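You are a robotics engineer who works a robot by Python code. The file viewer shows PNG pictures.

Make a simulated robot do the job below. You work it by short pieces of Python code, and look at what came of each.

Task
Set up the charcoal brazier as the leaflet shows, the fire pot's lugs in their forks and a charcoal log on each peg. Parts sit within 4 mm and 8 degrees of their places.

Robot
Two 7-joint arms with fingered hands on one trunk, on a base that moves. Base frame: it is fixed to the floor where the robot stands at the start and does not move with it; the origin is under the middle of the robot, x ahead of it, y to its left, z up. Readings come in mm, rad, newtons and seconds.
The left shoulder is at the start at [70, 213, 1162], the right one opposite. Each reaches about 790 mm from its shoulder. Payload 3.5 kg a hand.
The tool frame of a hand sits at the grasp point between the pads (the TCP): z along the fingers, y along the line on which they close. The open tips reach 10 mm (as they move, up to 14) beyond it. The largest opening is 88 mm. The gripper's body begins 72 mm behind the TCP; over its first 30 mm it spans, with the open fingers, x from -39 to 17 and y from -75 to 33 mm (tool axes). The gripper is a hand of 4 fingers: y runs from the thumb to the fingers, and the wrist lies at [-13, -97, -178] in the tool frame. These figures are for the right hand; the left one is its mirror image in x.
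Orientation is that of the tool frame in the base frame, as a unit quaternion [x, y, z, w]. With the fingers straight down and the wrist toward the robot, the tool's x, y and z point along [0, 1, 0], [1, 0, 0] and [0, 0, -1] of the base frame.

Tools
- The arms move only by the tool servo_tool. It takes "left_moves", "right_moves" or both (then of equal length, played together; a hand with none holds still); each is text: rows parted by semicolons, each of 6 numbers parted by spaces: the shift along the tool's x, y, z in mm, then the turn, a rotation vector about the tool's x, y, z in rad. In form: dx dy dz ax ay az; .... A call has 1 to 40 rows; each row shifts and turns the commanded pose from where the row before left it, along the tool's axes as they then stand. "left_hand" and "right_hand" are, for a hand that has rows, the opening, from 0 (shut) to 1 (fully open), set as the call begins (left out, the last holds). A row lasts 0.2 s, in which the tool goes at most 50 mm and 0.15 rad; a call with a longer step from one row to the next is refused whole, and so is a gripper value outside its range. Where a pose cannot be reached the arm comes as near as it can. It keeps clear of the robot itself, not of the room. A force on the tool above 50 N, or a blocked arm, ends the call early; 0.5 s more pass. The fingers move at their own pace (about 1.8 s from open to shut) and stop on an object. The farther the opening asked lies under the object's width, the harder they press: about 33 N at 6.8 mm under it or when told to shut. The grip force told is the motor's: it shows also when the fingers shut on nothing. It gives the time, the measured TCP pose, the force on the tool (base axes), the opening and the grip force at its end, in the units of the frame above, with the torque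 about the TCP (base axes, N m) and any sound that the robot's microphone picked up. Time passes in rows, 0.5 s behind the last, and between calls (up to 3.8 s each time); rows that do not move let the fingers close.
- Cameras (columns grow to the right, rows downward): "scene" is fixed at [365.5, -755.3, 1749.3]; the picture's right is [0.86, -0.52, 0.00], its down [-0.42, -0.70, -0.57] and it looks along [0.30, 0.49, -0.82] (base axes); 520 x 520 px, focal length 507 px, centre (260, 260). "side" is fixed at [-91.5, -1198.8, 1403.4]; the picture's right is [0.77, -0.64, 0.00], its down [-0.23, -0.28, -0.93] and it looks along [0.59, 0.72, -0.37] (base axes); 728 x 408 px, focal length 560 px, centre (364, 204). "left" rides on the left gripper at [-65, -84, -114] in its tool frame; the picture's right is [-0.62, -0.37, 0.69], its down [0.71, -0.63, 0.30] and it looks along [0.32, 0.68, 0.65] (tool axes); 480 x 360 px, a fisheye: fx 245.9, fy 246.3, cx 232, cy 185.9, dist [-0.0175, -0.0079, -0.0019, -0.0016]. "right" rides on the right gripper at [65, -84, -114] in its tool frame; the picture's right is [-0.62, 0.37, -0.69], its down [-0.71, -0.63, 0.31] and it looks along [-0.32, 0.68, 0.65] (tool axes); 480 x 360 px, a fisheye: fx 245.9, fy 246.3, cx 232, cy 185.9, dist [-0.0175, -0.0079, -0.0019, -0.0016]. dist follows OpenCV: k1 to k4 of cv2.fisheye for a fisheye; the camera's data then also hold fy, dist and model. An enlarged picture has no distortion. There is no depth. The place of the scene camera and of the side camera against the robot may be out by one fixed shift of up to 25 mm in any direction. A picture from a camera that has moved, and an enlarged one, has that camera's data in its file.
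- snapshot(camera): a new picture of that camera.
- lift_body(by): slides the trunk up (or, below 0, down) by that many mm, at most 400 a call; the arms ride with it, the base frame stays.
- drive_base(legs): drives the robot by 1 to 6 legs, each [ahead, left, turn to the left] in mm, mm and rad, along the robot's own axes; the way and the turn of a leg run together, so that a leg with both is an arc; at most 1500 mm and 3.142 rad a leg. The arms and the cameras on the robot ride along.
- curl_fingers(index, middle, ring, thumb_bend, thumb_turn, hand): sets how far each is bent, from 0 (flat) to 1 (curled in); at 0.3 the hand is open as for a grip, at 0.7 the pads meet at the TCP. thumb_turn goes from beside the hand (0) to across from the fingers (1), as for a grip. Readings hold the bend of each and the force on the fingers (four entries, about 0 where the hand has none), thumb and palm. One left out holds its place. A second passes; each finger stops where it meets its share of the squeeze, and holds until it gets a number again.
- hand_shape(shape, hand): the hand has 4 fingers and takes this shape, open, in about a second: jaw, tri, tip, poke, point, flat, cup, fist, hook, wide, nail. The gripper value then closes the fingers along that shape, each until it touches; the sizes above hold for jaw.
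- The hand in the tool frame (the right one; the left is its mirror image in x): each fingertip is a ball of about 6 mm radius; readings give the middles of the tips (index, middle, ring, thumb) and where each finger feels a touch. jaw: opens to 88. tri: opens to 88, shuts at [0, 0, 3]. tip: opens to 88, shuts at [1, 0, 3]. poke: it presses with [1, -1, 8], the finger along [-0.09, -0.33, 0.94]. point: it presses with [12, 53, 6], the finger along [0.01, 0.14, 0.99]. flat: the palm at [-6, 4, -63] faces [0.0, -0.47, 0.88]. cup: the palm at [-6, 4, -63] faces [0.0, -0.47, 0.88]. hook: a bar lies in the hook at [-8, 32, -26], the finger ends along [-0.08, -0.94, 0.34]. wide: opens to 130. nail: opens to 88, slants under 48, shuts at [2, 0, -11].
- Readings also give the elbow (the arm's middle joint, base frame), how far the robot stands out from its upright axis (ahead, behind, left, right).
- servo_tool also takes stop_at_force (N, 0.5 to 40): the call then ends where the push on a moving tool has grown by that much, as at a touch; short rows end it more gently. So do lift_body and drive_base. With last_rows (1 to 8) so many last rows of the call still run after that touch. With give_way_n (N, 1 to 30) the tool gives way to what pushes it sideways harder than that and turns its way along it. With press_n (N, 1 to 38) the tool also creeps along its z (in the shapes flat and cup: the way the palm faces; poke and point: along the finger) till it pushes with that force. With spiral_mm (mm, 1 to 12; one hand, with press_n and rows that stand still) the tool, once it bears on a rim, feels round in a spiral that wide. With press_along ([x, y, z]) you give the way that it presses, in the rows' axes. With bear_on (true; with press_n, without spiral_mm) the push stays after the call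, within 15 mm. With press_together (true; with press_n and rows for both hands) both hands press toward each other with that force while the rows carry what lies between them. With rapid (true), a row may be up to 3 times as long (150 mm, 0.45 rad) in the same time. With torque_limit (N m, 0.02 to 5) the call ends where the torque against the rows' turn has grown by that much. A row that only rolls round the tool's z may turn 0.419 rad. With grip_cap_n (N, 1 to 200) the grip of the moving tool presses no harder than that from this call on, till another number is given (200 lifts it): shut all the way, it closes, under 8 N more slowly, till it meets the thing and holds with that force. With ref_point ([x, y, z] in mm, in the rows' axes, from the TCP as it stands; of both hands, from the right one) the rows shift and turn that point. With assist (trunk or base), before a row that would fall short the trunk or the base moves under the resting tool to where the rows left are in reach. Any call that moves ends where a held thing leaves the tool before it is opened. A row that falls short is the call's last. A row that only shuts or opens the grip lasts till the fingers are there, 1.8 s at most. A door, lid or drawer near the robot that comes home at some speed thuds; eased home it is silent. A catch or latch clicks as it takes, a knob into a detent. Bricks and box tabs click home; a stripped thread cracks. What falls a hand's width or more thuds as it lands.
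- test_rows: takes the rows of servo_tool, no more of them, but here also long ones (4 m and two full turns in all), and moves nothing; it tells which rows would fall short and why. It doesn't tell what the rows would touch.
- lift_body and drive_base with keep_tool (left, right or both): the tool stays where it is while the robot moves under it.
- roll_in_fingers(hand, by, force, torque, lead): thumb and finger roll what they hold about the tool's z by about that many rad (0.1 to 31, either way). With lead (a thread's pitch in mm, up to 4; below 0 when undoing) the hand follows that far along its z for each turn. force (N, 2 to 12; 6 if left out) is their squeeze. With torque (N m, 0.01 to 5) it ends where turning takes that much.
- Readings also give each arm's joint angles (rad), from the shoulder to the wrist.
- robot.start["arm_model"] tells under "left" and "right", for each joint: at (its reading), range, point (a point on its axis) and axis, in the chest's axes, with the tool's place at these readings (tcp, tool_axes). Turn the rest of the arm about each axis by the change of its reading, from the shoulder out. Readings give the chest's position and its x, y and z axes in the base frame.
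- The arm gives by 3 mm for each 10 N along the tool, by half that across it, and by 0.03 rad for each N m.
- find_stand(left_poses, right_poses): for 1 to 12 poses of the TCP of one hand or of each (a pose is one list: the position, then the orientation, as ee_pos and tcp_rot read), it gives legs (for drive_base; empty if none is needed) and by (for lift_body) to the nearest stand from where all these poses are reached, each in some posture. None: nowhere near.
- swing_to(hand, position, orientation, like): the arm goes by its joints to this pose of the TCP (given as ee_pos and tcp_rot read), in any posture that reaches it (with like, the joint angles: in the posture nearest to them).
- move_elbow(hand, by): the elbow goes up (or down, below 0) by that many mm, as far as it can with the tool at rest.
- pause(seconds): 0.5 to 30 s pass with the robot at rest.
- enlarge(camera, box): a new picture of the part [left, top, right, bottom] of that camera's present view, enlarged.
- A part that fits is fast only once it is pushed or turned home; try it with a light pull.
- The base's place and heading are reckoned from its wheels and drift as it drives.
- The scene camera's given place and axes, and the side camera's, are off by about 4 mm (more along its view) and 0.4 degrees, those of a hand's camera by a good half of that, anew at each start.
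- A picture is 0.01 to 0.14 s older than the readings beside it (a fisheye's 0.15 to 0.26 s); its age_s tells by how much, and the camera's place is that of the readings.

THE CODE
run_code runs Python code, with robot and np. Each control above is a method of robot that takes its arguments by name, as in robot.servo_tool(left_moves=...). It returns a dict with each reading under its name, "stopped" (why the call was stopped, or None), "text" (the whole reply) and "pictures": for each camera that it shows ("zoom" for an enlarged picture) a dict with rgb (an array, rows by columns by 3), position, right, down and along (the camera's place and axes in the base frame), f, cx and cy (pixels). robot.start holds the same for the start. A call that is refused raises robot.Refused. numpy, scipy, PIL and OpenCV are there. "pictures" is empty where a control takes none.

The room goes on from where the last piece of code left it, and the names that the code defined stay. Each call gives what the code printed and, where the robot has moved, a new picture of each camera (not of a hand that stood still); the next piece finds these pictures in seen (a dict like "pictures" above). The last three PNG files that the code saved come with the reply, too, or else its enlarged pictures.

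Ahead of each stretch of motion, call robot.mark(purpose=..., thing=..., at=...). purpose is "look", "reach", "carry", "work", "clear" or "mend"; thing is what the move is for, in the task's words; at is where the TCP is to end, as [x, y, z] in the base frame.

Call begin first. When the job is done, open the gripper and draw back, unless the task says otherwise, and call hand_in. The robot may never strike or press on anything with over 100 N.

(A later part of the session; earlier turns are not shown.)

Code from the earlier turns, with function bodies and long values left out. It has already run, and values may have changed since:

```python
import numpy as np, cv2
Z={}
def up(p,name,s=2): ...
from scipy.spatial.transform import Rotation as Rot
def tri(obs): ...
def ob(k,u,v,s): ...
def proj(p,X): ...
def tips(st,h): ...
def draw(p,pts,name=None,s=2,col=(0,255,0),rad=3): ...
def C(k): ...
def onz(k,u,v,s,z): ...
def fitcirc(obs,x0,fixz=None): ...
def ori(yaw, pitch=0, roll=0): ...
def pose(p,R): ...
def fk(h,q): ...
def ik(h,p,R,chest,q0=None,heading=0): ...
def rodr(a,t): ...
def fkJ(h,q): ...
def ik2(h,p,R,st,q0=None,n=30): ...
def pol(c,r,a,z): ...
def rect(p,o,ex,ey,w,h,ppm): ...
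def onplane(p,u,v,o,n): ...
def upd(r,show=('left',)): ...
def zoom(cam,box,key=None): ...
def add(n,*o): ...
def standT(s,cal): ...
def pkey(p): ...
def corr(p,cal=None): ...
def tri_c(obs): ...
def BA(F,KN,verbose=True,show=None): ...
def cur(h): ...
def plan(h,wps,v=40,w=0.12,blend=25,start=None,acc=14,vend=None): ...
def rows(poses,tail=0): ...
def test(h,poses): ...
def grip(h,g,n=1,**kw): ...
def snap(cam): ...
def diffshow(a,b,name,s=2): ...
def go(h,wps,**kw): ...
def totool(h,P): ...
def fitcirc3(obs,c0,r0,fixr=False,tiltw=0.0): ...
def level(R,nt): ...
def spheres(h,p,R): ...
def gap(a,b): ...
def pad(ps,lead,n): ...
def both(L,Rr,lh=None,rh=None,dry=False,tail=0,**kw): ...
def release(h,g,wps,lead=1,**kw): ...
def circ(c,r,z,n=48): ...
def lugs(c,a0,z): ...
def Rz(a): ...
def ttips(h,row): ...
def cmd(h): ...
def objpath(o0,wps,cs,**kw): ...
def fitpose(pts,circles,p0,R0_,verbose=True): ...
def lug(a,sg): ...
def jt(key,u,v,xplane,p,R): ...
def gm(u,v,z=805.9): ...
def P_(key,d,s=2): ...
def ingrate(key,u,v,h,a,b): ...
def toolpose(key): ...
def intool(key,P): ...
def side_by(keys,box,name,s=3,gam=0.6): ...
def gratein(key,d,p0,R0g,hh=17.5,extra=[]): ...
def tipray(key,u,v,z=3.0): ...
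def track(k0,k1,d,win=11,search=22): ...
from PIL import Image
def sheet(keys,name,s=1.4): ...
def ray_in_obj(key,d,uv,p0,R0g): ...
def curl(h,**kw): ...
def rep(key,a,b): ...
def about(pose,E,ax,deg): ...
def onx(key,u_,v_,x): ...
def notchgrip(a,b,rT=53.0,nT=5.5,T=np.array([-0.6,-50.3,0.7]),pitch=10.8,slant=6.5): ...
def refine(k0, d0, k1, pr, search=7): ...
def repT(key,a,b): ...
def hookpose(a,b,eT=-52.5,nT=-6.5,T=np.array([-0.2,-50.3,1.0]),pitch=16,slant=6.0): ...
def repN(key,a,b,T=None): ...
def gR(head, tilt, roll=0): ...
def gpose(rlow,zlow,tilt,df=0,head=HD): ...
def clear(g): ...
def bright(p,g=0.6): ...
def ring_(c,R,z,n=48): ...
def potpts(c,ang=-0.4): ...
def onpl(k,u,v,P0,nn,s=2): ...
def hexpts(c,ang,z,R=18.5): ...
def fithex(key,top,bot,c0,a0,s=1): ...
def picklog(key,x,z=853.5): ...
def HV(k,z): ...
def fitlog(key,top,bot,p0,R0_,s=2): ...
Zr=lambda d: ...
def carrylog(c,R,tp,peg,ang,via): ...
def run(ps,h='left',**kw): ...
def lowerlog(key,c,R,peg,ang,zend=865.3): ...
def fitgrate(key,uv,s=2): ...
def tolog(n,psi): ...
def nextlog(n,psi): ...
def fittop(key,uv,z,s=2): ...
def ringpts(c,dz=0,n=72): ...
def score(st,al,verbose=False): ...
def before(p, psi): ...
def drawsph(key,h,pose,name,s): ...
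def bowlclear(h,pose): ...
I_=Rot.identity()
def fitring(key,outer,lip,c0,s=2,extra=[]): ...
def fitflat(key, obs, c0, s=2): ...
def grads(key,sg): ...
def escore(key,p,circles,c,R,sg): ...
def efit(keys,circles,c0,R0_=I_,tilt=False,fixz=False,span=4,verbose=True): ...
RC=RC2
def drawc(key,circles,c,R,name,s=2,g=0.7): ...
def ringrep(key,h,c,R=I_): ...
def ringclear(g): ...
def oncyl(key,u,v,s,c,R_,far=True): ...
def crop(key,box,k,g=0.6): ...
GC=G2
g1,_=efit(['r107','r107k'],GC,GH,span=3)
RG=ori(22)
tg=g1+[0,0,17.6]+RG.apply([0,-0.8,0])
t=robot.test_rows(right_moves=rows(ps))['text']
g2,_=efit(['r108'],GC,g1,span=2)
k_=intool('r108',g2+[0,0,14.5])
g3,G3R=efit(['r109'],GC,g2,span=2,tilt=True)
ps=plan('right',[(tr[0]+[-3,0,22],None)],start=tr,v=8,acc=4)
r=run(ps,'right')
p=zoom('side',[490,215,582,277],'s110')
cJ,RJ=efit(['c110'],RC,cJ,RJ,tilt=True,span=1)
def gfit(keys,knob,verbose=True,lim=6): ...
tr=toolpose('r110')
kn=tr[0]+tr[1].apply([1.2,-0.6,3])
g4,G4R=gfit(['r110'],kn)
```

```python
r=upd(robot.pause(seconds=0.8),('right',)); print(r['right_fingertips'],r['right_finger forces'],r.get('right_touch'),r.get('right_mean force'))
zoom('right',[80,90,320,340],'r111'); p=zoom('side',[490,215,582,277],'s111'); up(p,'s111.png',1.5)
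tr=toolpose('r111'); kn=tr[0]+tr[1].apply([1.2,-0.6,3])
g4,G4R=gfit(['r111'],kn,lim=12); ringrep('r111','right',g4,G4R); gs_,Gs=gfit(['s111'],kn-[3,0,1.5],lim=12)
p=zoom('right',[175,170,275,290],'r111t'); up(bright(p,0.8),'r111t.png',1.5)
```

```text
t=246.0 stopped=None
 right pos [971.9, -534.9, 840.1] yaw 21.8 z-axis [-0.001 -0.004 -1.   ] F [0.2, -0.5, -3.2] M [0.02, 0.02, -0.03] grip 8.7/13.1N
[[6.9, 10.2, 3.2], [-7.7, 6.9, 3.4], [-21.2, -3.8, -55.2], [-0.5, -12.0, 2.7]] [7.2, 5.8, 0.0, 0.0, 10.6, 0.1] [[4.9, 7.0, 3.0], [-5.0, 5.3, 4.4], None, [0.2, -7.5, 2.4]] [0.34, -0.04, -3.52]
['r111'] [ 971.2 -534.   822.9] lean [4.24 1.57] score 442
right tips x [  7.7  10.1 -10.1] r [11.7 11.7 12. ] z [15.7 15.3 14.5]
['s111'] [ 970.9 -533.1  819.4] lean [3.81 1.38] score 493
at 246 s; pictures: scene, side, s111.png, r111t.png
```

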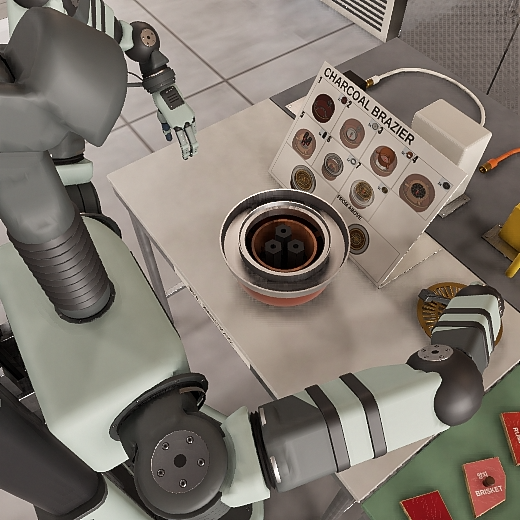

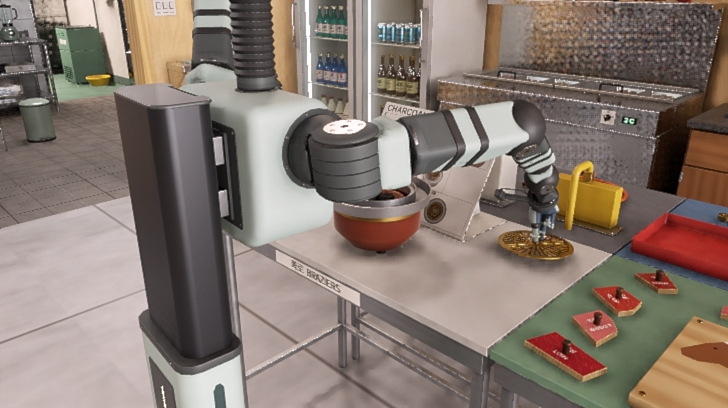

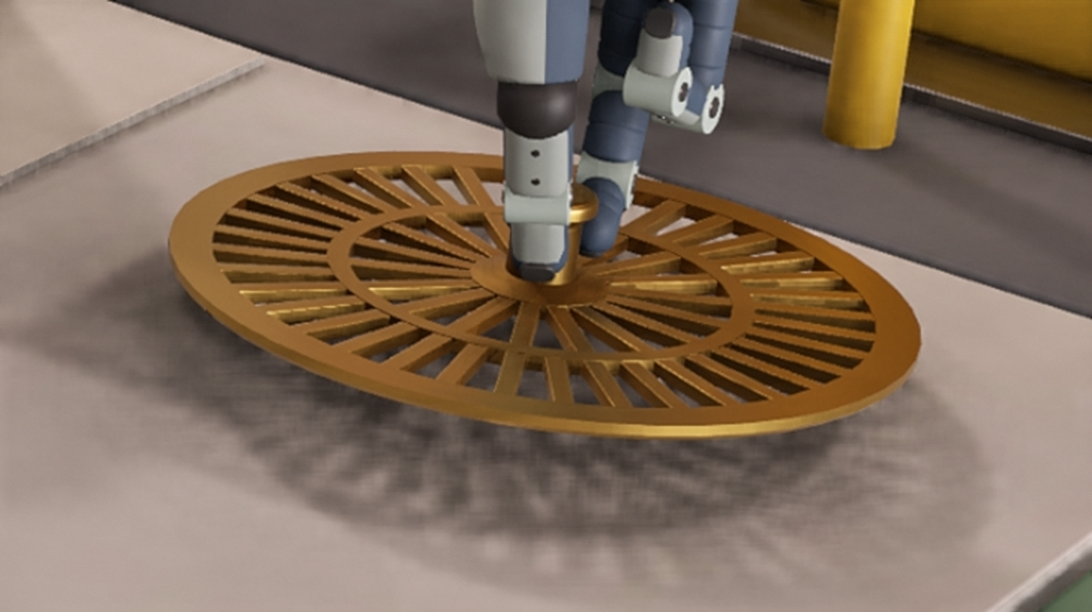

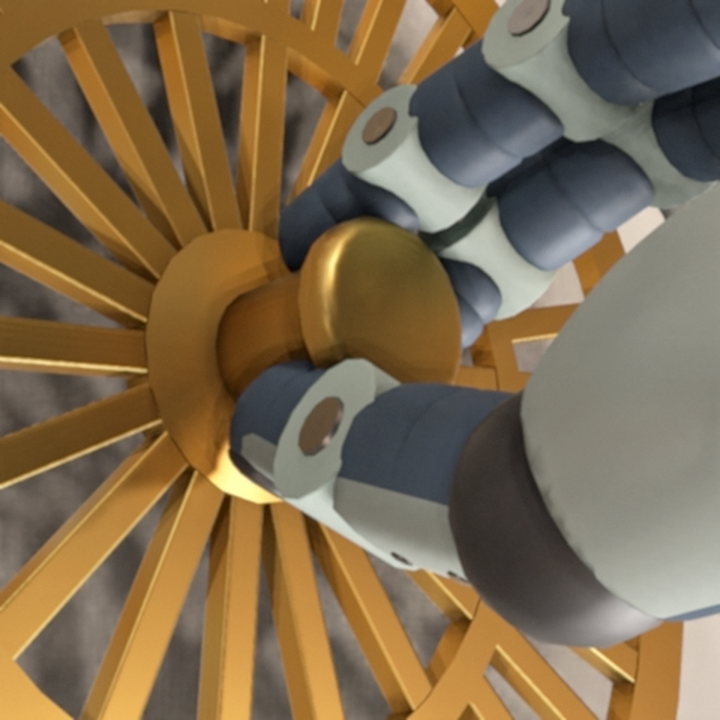

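```python
tr=toolpose('r111'); o0=(g4,G4R); tgt=np.array([724.0+1.3,-250.4-0.3,953.])
wps=[(np.array([955,-537,845.]),Zr(1)),(np.array([890,-540,900.]),Zr(6)),(np.array([795,-492,966.]),Zr(16)),(np.array([738,-340,968.]),Zr(28)),(tgt+[1,-14,9],Zr(33)),(tgt,Zr(33))]
kw=dict(v=30,w=0.07,blend=34,acc=7)
gs=plan('left',wps,start=o0,**kw); ps=objpath(o0,wps,[tr],**kw)[0]
def gclear(g):
    P=g[1].apply(np.r_[ring_([0,0],86,0,90),ring_([0,0],50,0,30)])+g[0]; r_=np.hypot(P[:,0]-725.5,P[:,1]+250.4)
    a_=np.hypot(np.maximum(r_-129,0),np.maximum(P[:,2]-943.5,0)).min()
    E=np.array([[880,-397,800.]])+np.linspace(0,1,40)[:,None]*np.array([110,10,300.]); b_=np.linalg.norm(P[:,None]-E[None],axis=2).min()
    return round(float(a_)),round(float(b_))
print([gclear(g) for g in gs]); t=robot.test_rows(right_moves=rows(ps))['text']; print(len(ps)-1,t[:200]); assert 'every row is in reach' in t
assert min(gclear(g)[1] for g in gs)>35 and min(gclear(g)[0] for g in gs)>8
robot.mark(purpose='carry',thing='brass grill',at=[float(v) for v in ps[-1][0].round()])
r=run(ps,'right')
zoom('right',[60,70,330,350],'r112'); tr=toolpose('r112'); kn=tr[0]+tr[1].apply([1.2,-0.6,3])
g5,G5R=gfit(['r112'],kn); ringrep('r112','right',g5,G5R)
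rr5,_=efit('r112',RC[:4],[725.3,-250.6,907.5],span=3); print('grill - ring (hand camera)',(g5-rr5).round(1))
im=draw(bright(C('r112'),0.8),np.concatenate([G5R.apply(ring_([0,0],R_,z,60))+g5 for R_,z in GC[:2]]+[ring_(rr5,R_,rr5[2]+z,60) for R_,z in RC[:4]]),'r112o.png',2,rad=2)
zoom('scene',[210,175,365,330],'c112'); zoom('side',[320,160,445,250],'s112')
g5s,G5s=gfit(['c112'],kn-[1.5,0,0]); print('grill - ring (scene)',(g5s-cJ).round(1)); drawc('c112',GC,g5s,G5s,'c112o.png',2,0.9)
```

```text
[(160, 74), (159, 73), (156, 70), (150, 65), (140, 60), (128, 59), (114, 60), (95, 59), (75, 63), (56, 72), (39, 81), (24, 82), (23, 82), (24, 87), (24, 97), (24, 110), (23, 122), (22, 134), (20, 144), (17, 152), (13, 157), (11, 160), (10, 162)]
22 every row is in reach
right fingertips at the last pose, as now bent (base frame): [[725.0, -239.0, 968.0], [735.0, -250.0, 968.0], [737.0, -269.0, 1025.0], [718.0, -261.0, 968.0]]
t=250.7 stopped=None
 right pos [724.2, -251.9, 971.0] yaw 54.4 z-axis [ 0.052  0.063 -0.997] F [1.1, -0.8, -3.6] M [-0.01, 0.01, 0.02] grip 7.7/13.6N
  rows 22 [[7.3, 9.1, 3.3], [-6.8, 6.5, 3.0], [-21.2, -3.8, -55.2], [-0.5, -12.0, 2.7]] [8.1, 5.3, 0.0, 0.0, 9.9, 0.0] [[6.3, 5.6, 2.7], [-3.5, 5.2, 3.5], None, [0.4, -8.2, 2.1]] [2.105, 0.044, 1.107, 1.876, 0.548, 0.201, -0.658]
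['r112'] [ 723.  -251.1  951.6] lean [ 0.44 -1.12] score 533
right tips x [ 1.2 11.1 -4.7] r [11.2 11.2 11.5] z [15.5 15.9 14.8]
['r112'] [ 725.6 -251.6  905.3] lean [0. 0.] score 271
grill - ring (hand camera) [-2.6  0.6 46.3]
['c112'] [ 723.4 -247.5  947. ] lean [ 1.05 -1.96] score 545
grill - ring (scene) [-0.3  3.2 39.6]
at 251 s; pictures: scene, right, side, r112o.png, c112o.png
```

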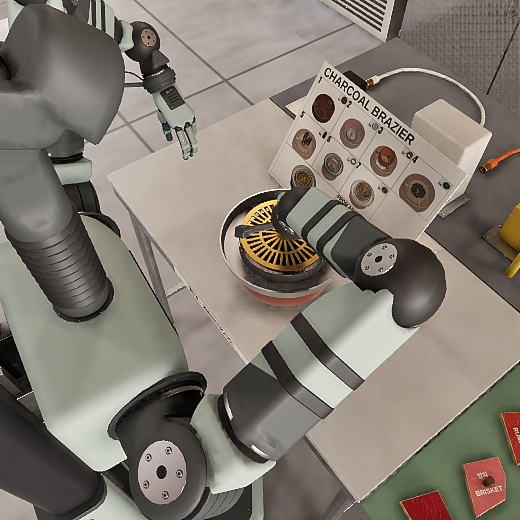

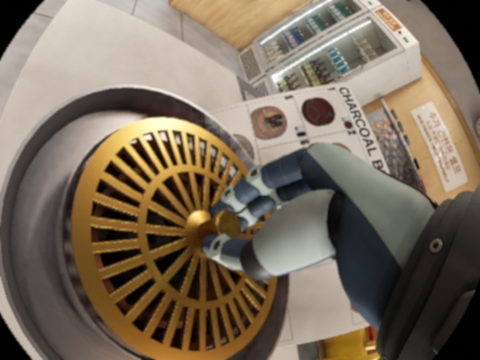

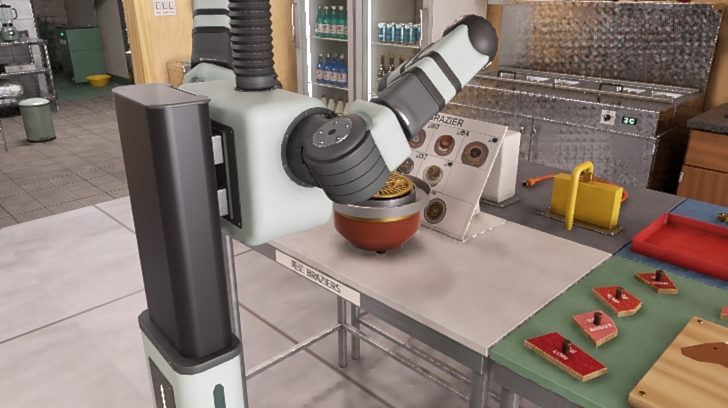

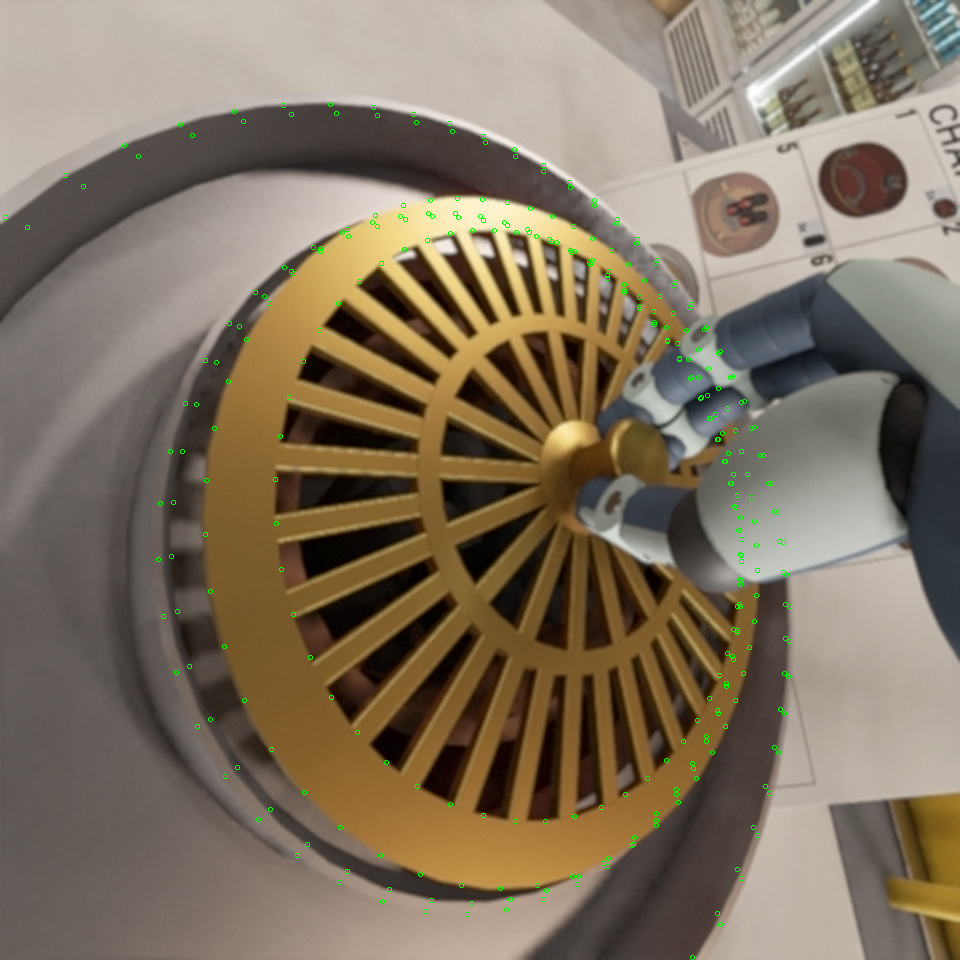

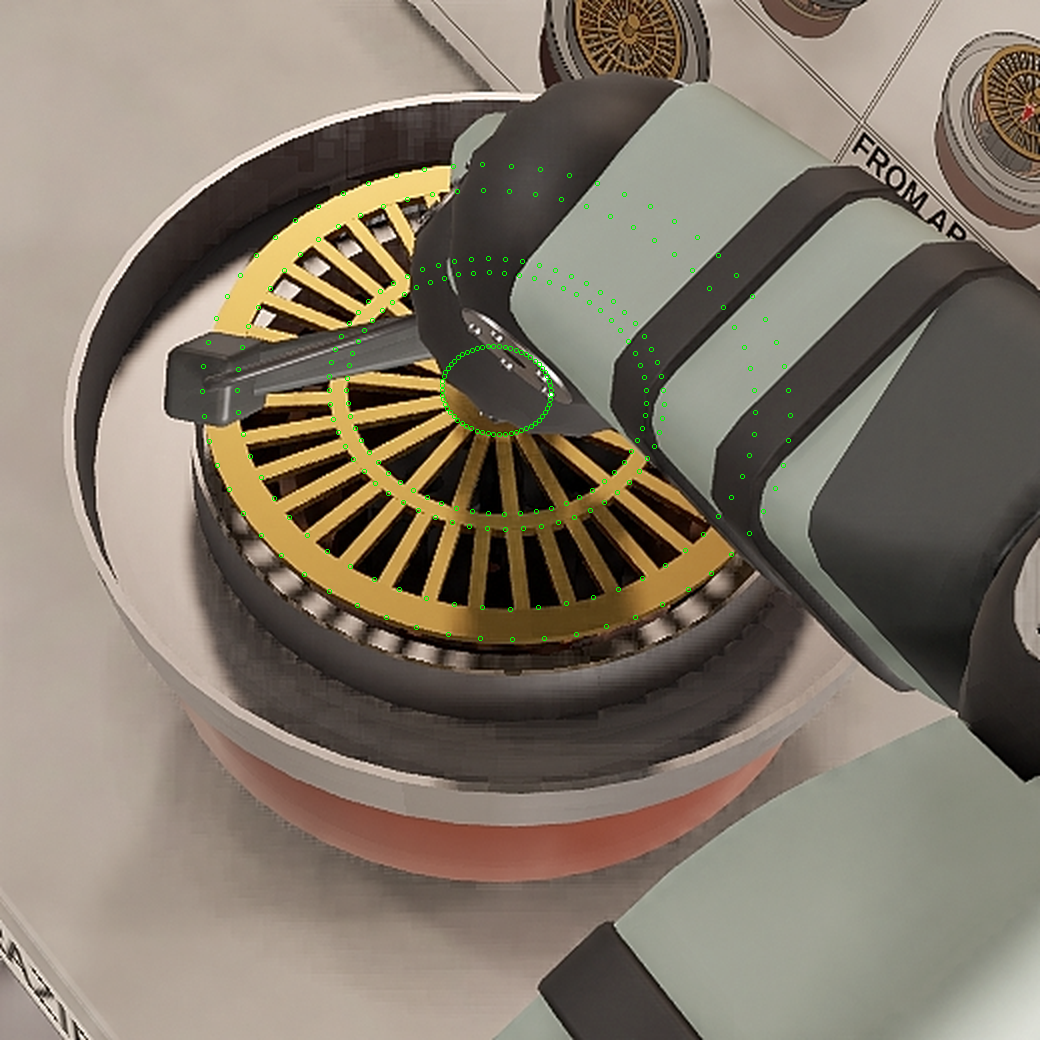

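```python
zoom('side',[365,160,440,215],'s112b'); zoom('left',[150,60,290,200],'l112'); zoom('right',[0,70,300,360],'r112w')
rF,RF=efit(['c106','s106'],RC+[(124,8)],[724,-250.4,906.8],tilt=True,span=1)
kn=g5+G5R.apply([0,0,14.5])-[1.3,0,1]
gA,GA=gfit(['c112','s112b'],kn,lim=3); print('fixed: grill - ring',(gA-rF).round(1))
drawc('s112b',GC[:4],gA,GA,'s112b.png',1.5,0.9)
rl_,_=efit('l112',RC[:3],[725.5,-249.5,907],span=3); gl_,Gl=efit('l112',GC,gA+(rl_-rF),GA,tilt=True,span=2); print('left: grill - ring',(gl_-rl_).round(1))
draw(bright(C('l112'),0.8),np.concatenate([Gl.apply(ring_([0,0],R_,z,60))+gl_ for R_,z in GC[:2]]+[ring_(rl_,R_,rl_[2]+z,60) for R_,z in RC[:3]]),'l112o.png',2,rad=2)
cand=[efit(['r112','r112w'],RC[:4],[724.5+i,-250.6+j,907.5],span=2,verbose=False)[0] for i in (-2,2) for j in (-2,2)]
sc_=[sum(escore(k,C(k),RC[:4],c,I_,0.8) for k in ('r112','r112w')) for c in cand]; print([(c.round(1),round(s_)) for c,s_ in zip(cand,sc_)]); rr5=cand[int(np.argmax(sc_))]; print('right: grill - ring',(g5-rr5).round(1))
draw(bright(C('r112w'),0.8),np.concatenate([ring_(rr5,R_,rr5[2]+z,60) for R_,z in RC[:4]]),'r112w.png',2,rad=2)
```

```text
['c106', 's106'] [ 724.  -250.4  906.8] lean [-0.04  0.07] score 1339
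['c112', 's112b'] [ 722.2 -249.3  950.1] lean [ 0.66 -1.56] score 812
fixed: grill - ring [-1.7  1.  43.2]
['l112'] [ 725.1 -248.8  907.2] lean [0. 0.] score 299
['l112'] [ 725.  -252.3  950.3] lean [ 0.54 -1.41] score 661
left: grill - ring [-0.1 -3.5 43.1]
[(array([ 723.9, -251. ,  906.1]), 628), (array([ 723.9, -251. ,  906.1]), 628), (array([ 725.7, -251.9,  905.7]), 625), (array([ 726.3, -250. ,  904.4]), 660)]
right: grill - ring [-3.3 -1.1 47.2]
at 251 s; pictures: s112b.png, l112o.png, r112w.png
```

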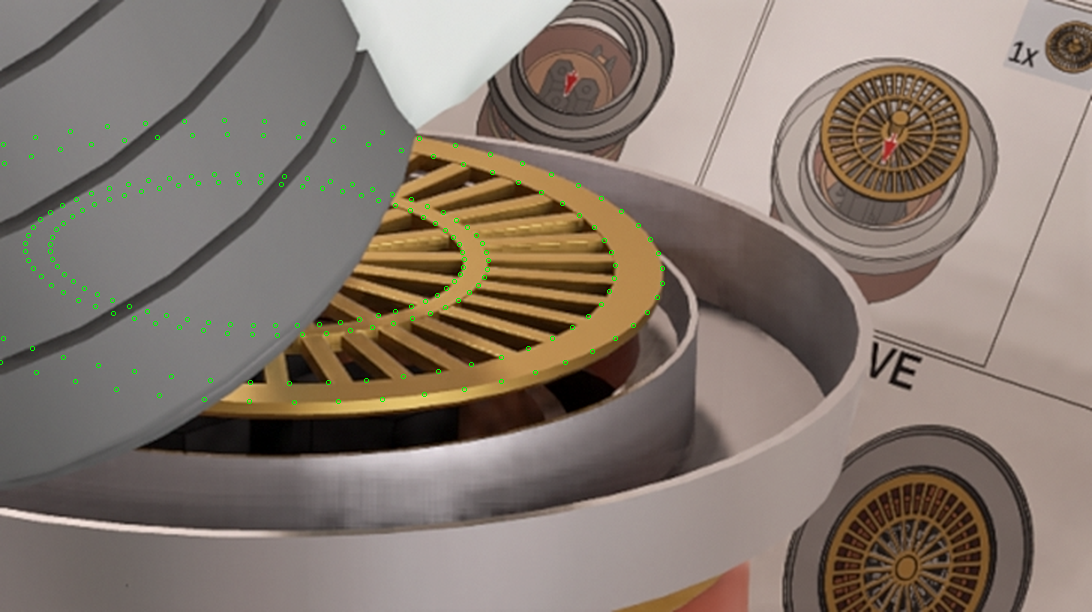

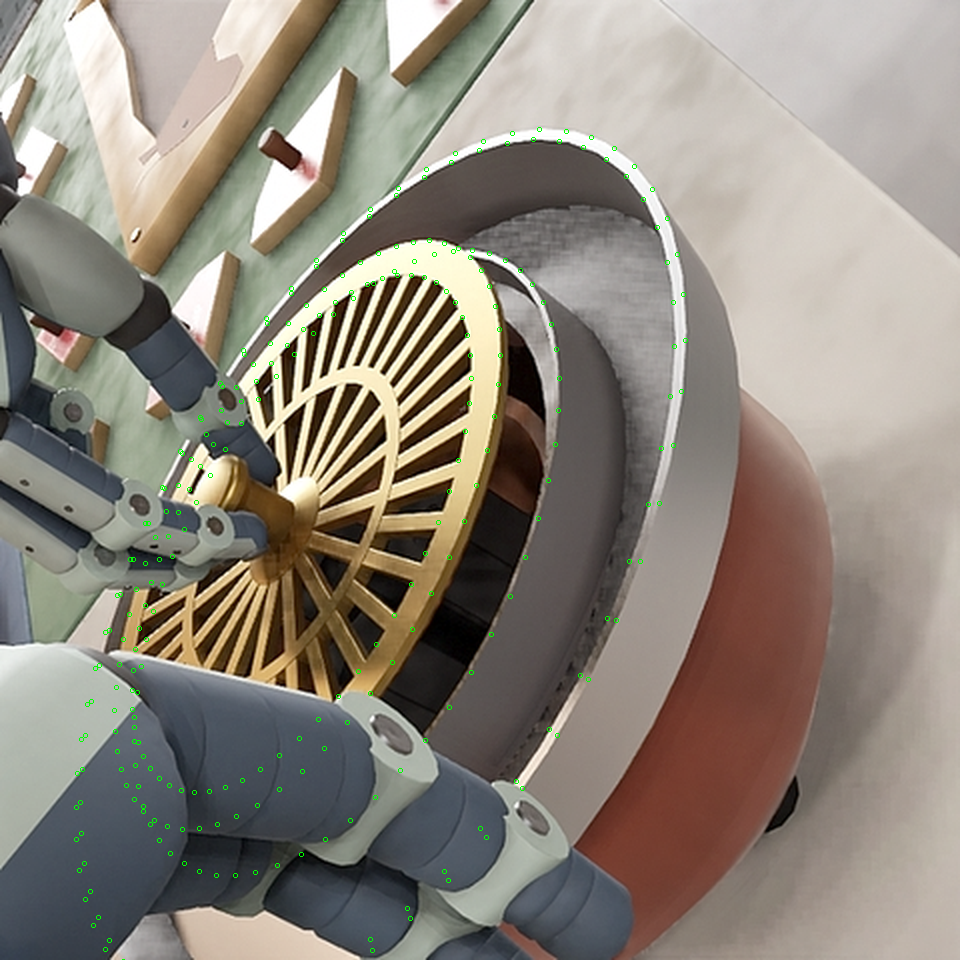

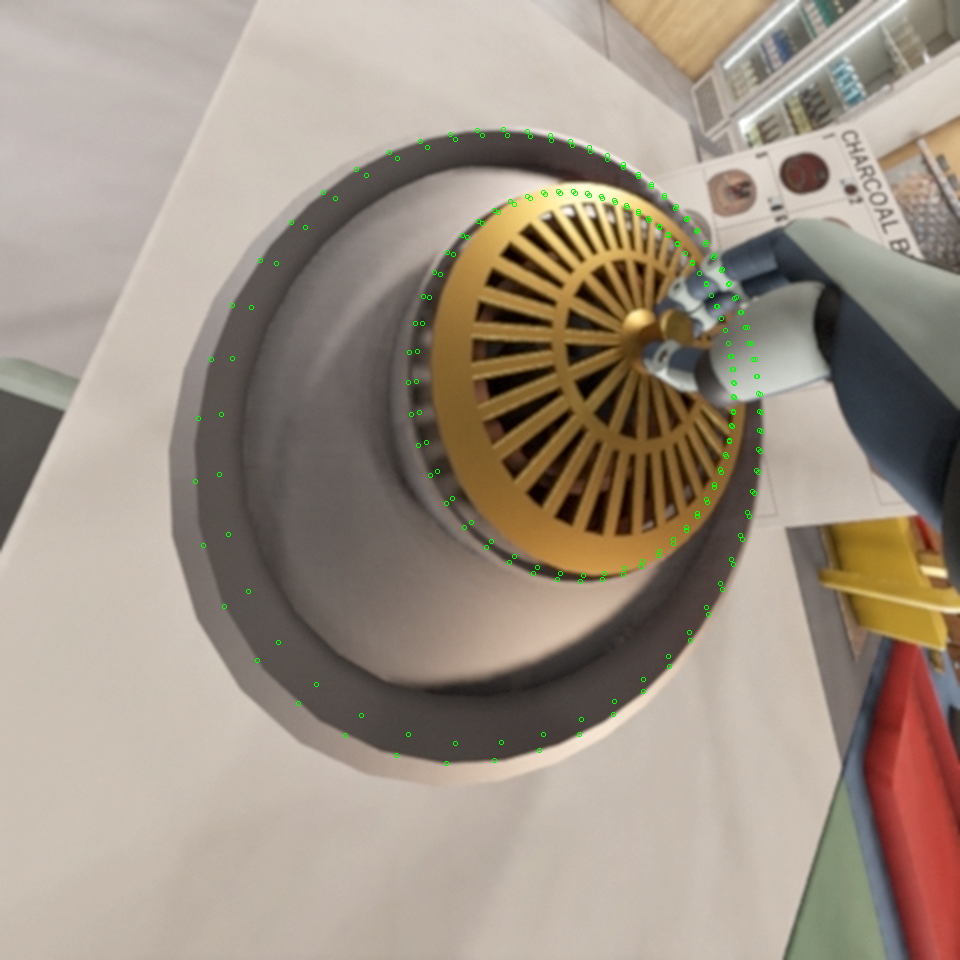

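```python
o_=[(170,470),(178,400),(205,320),(255,240),(320,182),(400,140),(490,125),(172,520),(195,600),(240,675),(300,735),(370,772),(440,786),(510,778),(580,745),(640,700),(700,630),(745,540),(763,450)]
i_=[(197,450),(208,370),(240,295),(290,225),(200,530),(222,600),(262,665),(320,720),(385,752),(450,764),(520,755)]
c0=fitflat('r112w',[(128.7,33.9,o_),(125.7,34.1,i_)],[724,-251,908]); print('right: grill - ring',(g5-c0).round(1))
rel=np.array([-2.1,0.5,43.2]); assert np.linalg.norm((g5-c0)[:2]-rel[:2])<3
tr=toolpose('r112'); o0=(g5,Rot.from_rotvec(np.radians([1.35,0.55,0]))); e_=g5-rel
ps=objpath(o0,[(e_+[0,0,38.5],I_),(e_+[0,0,27.2],I_)],[tr],v=4,w=0.02,blend=3,acc=3,vend=1.5)[0]
robot.mark(purpose='carry',thing='brass grill',at=[float(v) for v in ps[-1][0].round()])
r=run(ps,'right',stop_at_force=6)
zoom('scene',[210,175,365,330],'c113'); zoom('side',[365,160,440,215],'s113'); zoom('left',[150,60,290,200],'l113'); zoom('right',[60,70,330,350],'r113')
gB,GB=gfit(['c113','s113'],rF+[0,0,28.1+14.5],lim=3); print('fixed: grill - ring',(gB-rF).round(1))
up(bright(Z['l113'],0.9),'l113.png',2); up(bright(Z['r113'],0.8),'r113.png',2); up(Z['c113'],'c113.png',2)
```

```text
r112w [ 723.8 -250.7  906.7] rms 0.45 max 1.4
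right: grill - ring [-0.7 -0.3 44.9]
t=252.1 stopped=None
 right pos [726.0, -250.9, 955.4] yaw 54.6 z-axis [ 0.063  0.039 -0.997] F [0.1, -0.1, -3.2] M [-0.02, 0.02, -0.01] grip 7.7/12.7N
  rows 6 [[7.3, 9.1, 3.3], [-6.8, 6.5, 3.0], [-21.2, -3.8, -55.2], [-0.5, -12.0, 2.7]] [7.9, 5.1, 0.1, 0.0, 10.2, 0.0] [[6.2, 5.2, 3.3], [-4.7, 5.4, 4.4], None, [1.1, -7.9, 1.9]] [2.084, 0.012, 1.08, 1.855, 0.546, 0.218, -0.668]
['c113', 's113'] [ 725.  -249.8  934.7] lean [0.1  0.23] score 861
fixed: grill - ring [ 1.1  0.6 27.9]
at 252 s; pictures: scene, right, side, l113.png, r113.png, c113.png
```

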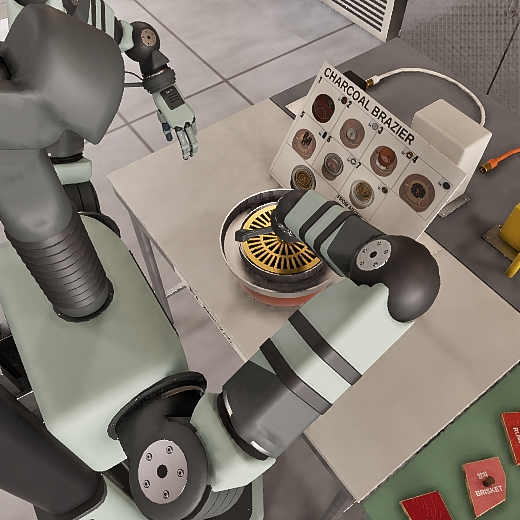

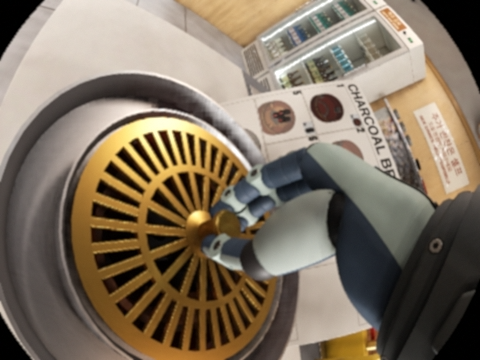

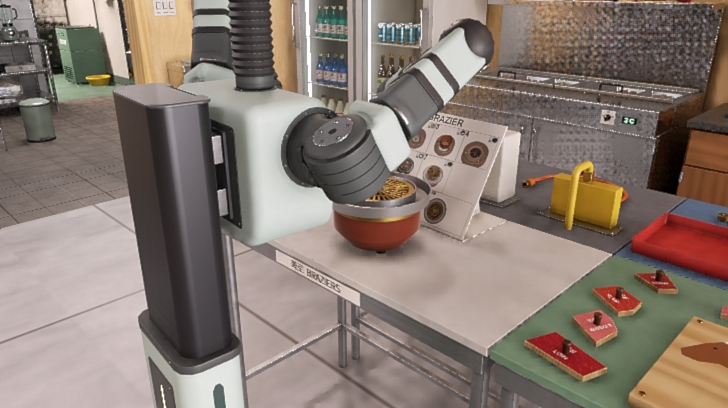

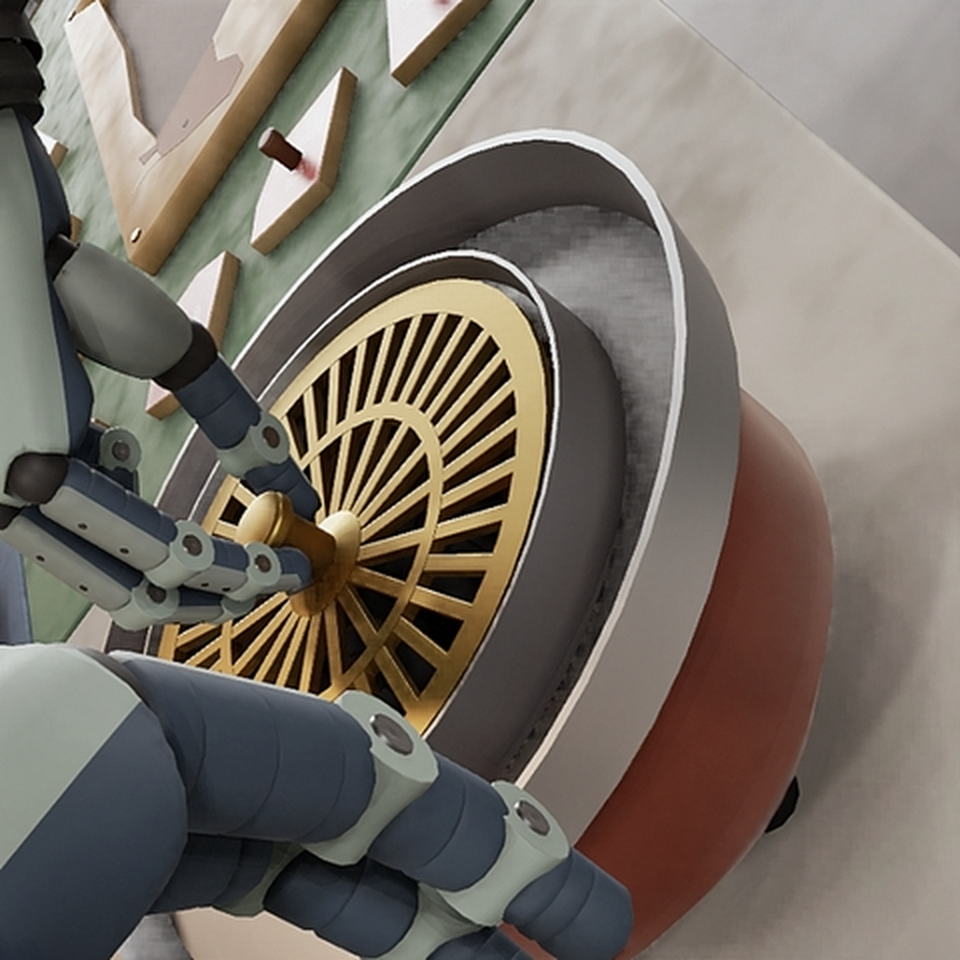

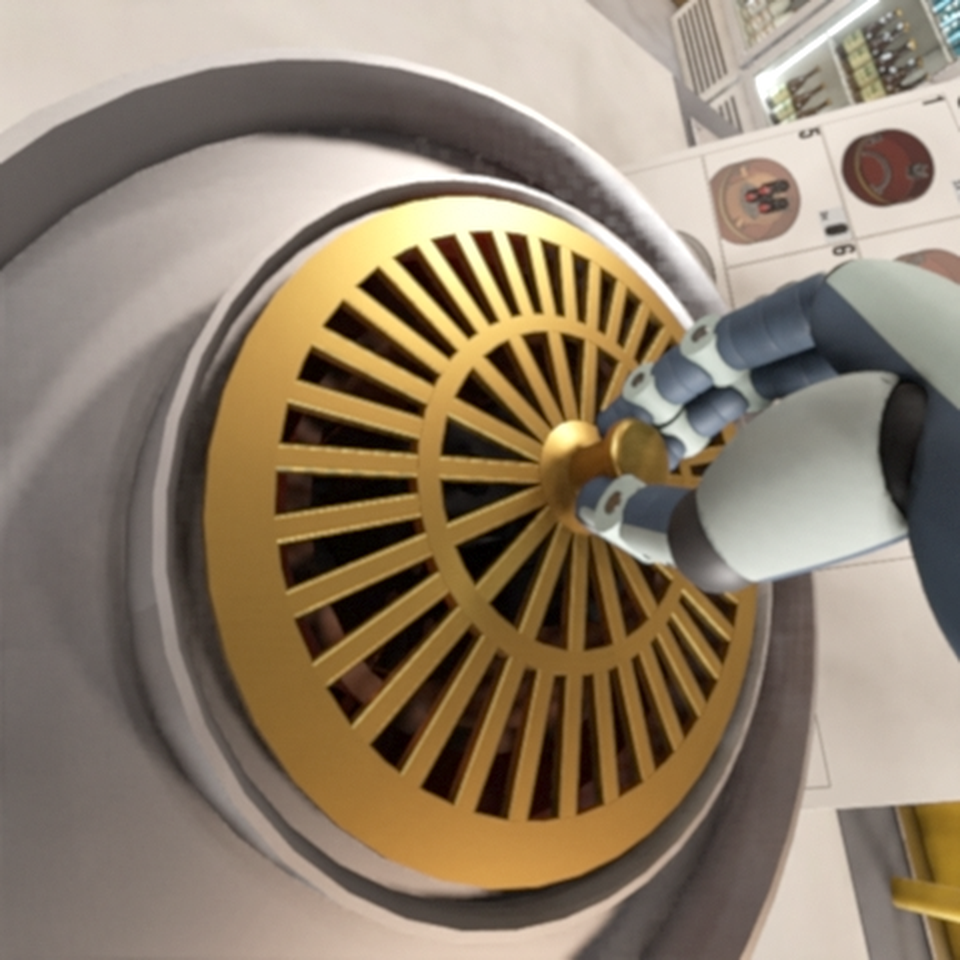

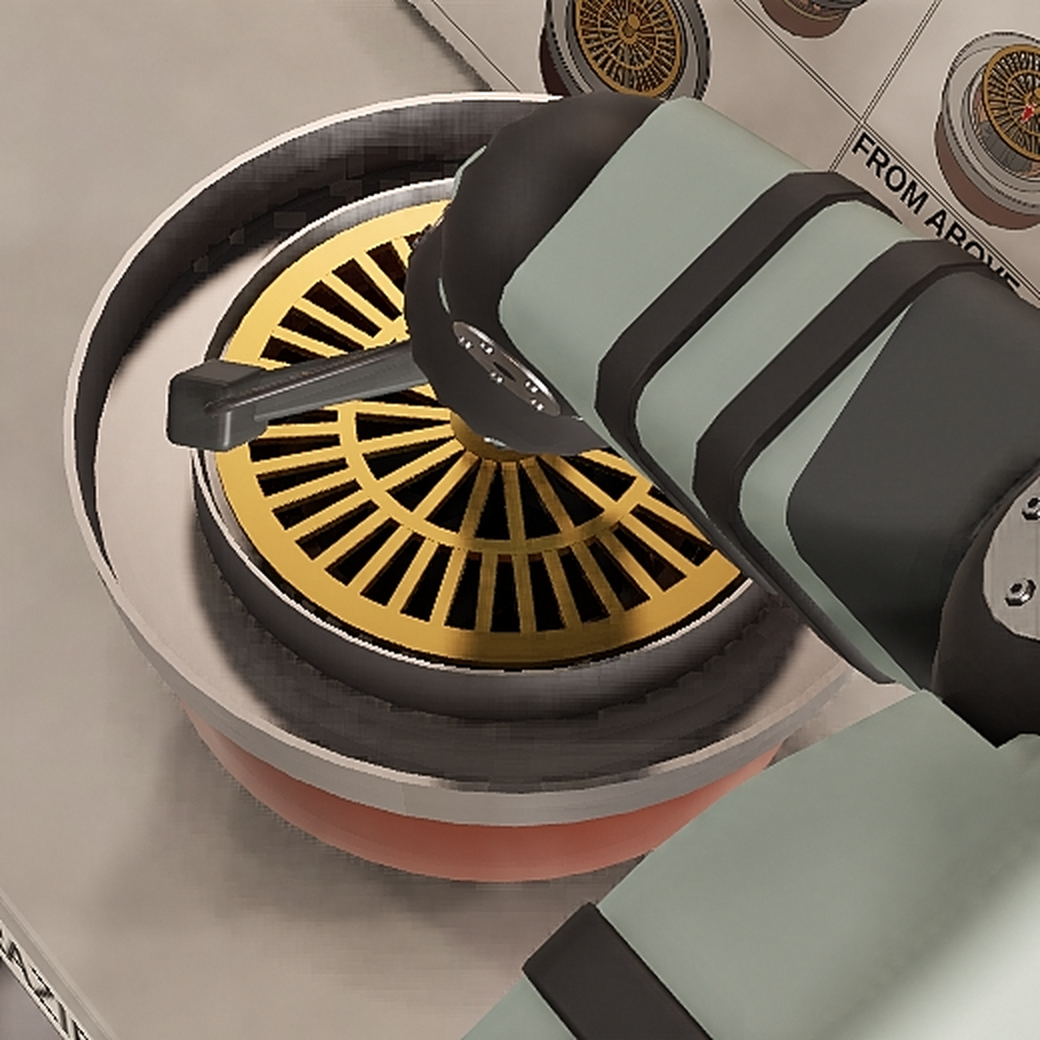

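```python
tr=toolpose('r113'); d_=np.array([-1.0,-0.4,-1.3])
ps=[(tr[0]+d_*f,tr[1]) for f in (0,0.6,1)]
robot.mark(purpose='carry',thing='brass grill',at=[725,-251,954])
r=run(ps,'right')
assert r['right_ft_force'][2]>-2.2, 'not resting yet'
p0,r0=cur('right')
robot.mark(purpose='clear',thing='brass grill',at=[float(v) for v in (p0+[0,0,32]).round()])
ps=plan('right',[(p0+[0,0,32],None)],v=14,acc=10); ps=[ps[0]]*3+ps
r=run(ps,'right',right_hand=0.5)
zoom('scene',[210,175,365,330],'c114'); zoom('side',[365,160,440,215],'s114'); zoom('left',[150,60,290,200],'l114'); zoom('right',[30,90,300,360],'r114')
gB,GB=gfit(['c114','s114'],rF+[0,0,28.1+14.5],lim=3); print('fixed: grill - ring',(gB-rF).round(1))
up(bright(Z['l114'],0.9),'l114.png',2); up(bright(Z['r114'],0.8),'r114.png',2)
```

```text
t=252.8 stopped=None
 right pos [725.5, -250.8, 955.1] yaw 54.5 z-axis [ 0.063  0.045 -0.997] F [1.3, -0.5, -0.4] M [-0.03, -0.02, 0.01] grip 7.7/12.8N
  rows 2 [[7.3, 9.1, 3.3], [-6.8, 6.5, 3.0], [-21.2, -3.8, -55.2], [-0.5, -12.0, 2.7]] [8.2, 6.3, 0.1, 0.1, 10.2, 0.1] [[6.3, 6.2, 3.2], [-3.4, 4.8, 4.8], None, [1.3, -8.1, 2.2]] [2.072, 0.019, 1.096, 1.857, 0.562, 0.227, -0.675]
t=255.9 stopped=None
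 right pos [725.0, -249.8, 985.0] yaw 54.5 z-axis [ 0.061  0.039 -0.997] F [-0.1, -0.2, -0.4] M [-0.01, 0.01, 0.01] grip 43.9/0.0N
  rows 7 [[6.9, 27.1, 3.2], [-6.8, 28.0, 2.6], [-21.0, -6.5, -46.9], [-0.4, -28.3, 1.7]] [0.0, 0.0, 0.0, 0.0, 0.1, 0.1] None [2.142, 0.038, 1.134, 1.864, 0.593, 0.154, -0.644]
['c114', 's114'] [ 724.6 -249.7  934.6] lean [0.05 0.32] score 954
fixed: grill - ring [ 0.7  0.7 27.8]
at 256 s; pictures: scene, right, side, l114.png, r114.png
```

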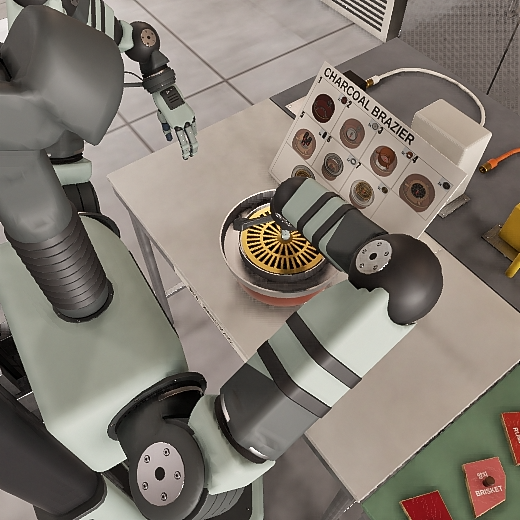

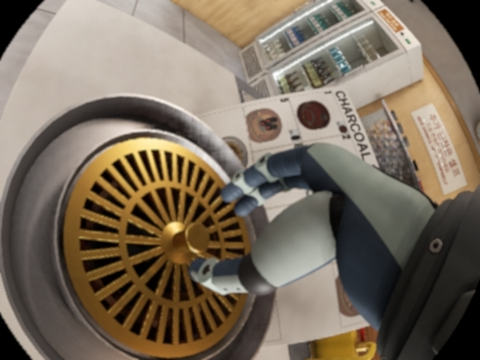

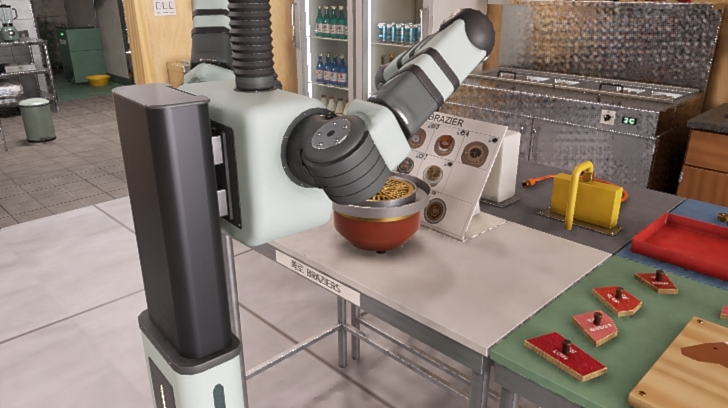

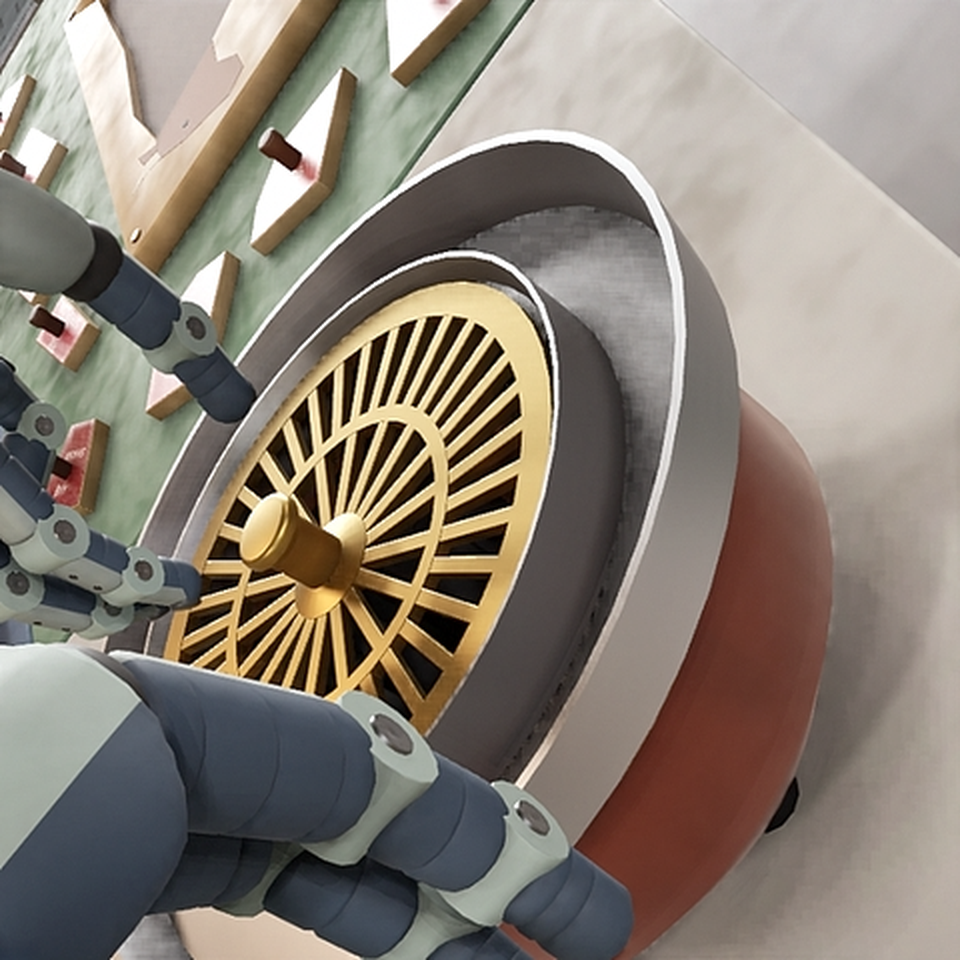

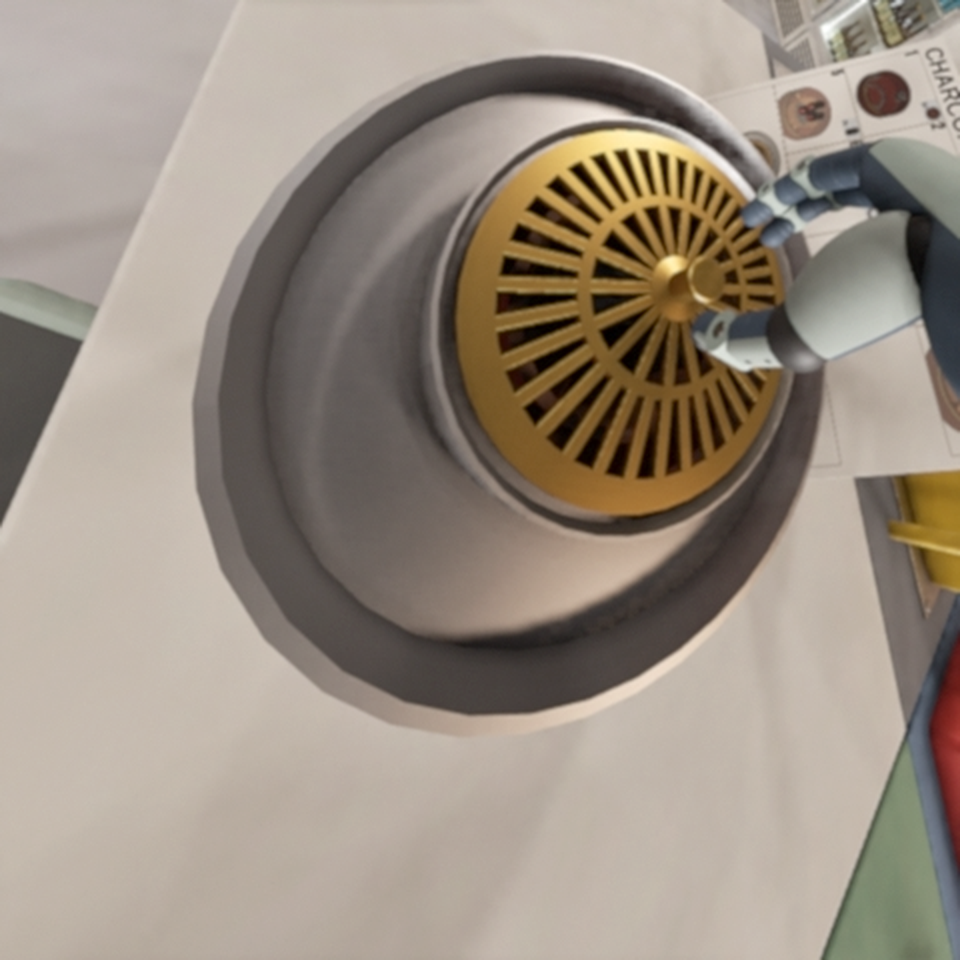

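```python
p0,r0=cur('right'); wps=[(p0+[-6,-30,24],None),(np.array([690,-600,1030.]),ori(60))]
ps=plan('right',wps,v=42,blend=30); t=robot.test_rows(right_moves=rows(ps))['text']; print(t[:120]); assert 'every row is in reach' in t
robot.mark(purpose='clear',thing='brass grill',at=[690,-600,1030])
r=run(ps,'right',right_hand=1.0)
zoom('scene',[210,175,365,330],'c115'); zoom('side',[320,165,445,262],'s115')
rZ,RZ=efit(['c115','s115'],RC[:4]+[(124,8)],rF,tilt=True,span=1); gZ,GZ=gfit(['c115','s115'],rF+[0,0,28.1+14.5],lim=1.5)
print('ring - bowl',(rZ-[723.6,-250.5,914.9]).round(1),'grill - ring',(gZ-rZ).round(1))
# has the bowl itself moved? compare its foot and belly with the first pictures
A_=bright(Z['c115'],0.9)['rgb']; B_=bright(Z['c102'],0.9)['rgb']; print('belly diff',np.abs(A_[400:450,150:350].astype(int)-B_[400:450,150:350]).mean().round(1))
up(Z['c115'],'c115.png',2); up(Z['s115'],'s115.png',1.5)
# leaflet corners now against the start
s0=robot.start['pictures']['scene']['rgb']; s1=robot.snapshot(camera='scene')['pictures']['scene']['rgb']
Image.fromarray(np.hstack([s0[40:340,240:520],s1[40:340,240:520]])).resize((1400,750),Image.LANCZOS).save('leaf115.png')
```

```text
every row is in reach
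right fingertips at the last pose, as now bent (base frame): [[700.0, -574.0, 1027.0], [712.0, -58
t=259.3 stopped=None
 right pos [691.9, -601.6, 1031.6] yaw 60.0 z-axis [ 0.003 -0.003 -1.   ] F [0.0, 0.9, -0.1] M [0.01, -0.03, -0.03] grip 86.8/0.0N
  rows 13 [[7.2, 48.2, 2.6], [-7.4, 49.6, 3.9], [-21.0, -6.5, -46.9], [0.1, -50.6, 1.2]] [0.0, 0.0, 0.0, 0.0, 0.0, 0.0] None [2.606, 1.222, 0.787, 2.234, 0.857, -0.384, -1.468]
['c115', 's115'] [ 724.  -250.2  907. ] lean [-0.03 -0.06] score 1130
['c115', 's115'] [ 724.6 -249.8  934.9] lean [0.11 0.15] score 1139
ring - bowl [ 0.4  0.3 -7.9] grill - ring [ 0.6  0.4 28. ]
belly diff 8.9
at 259 s; pictures: scene, right, side, c115.png, s115.png, leaf115.png
```

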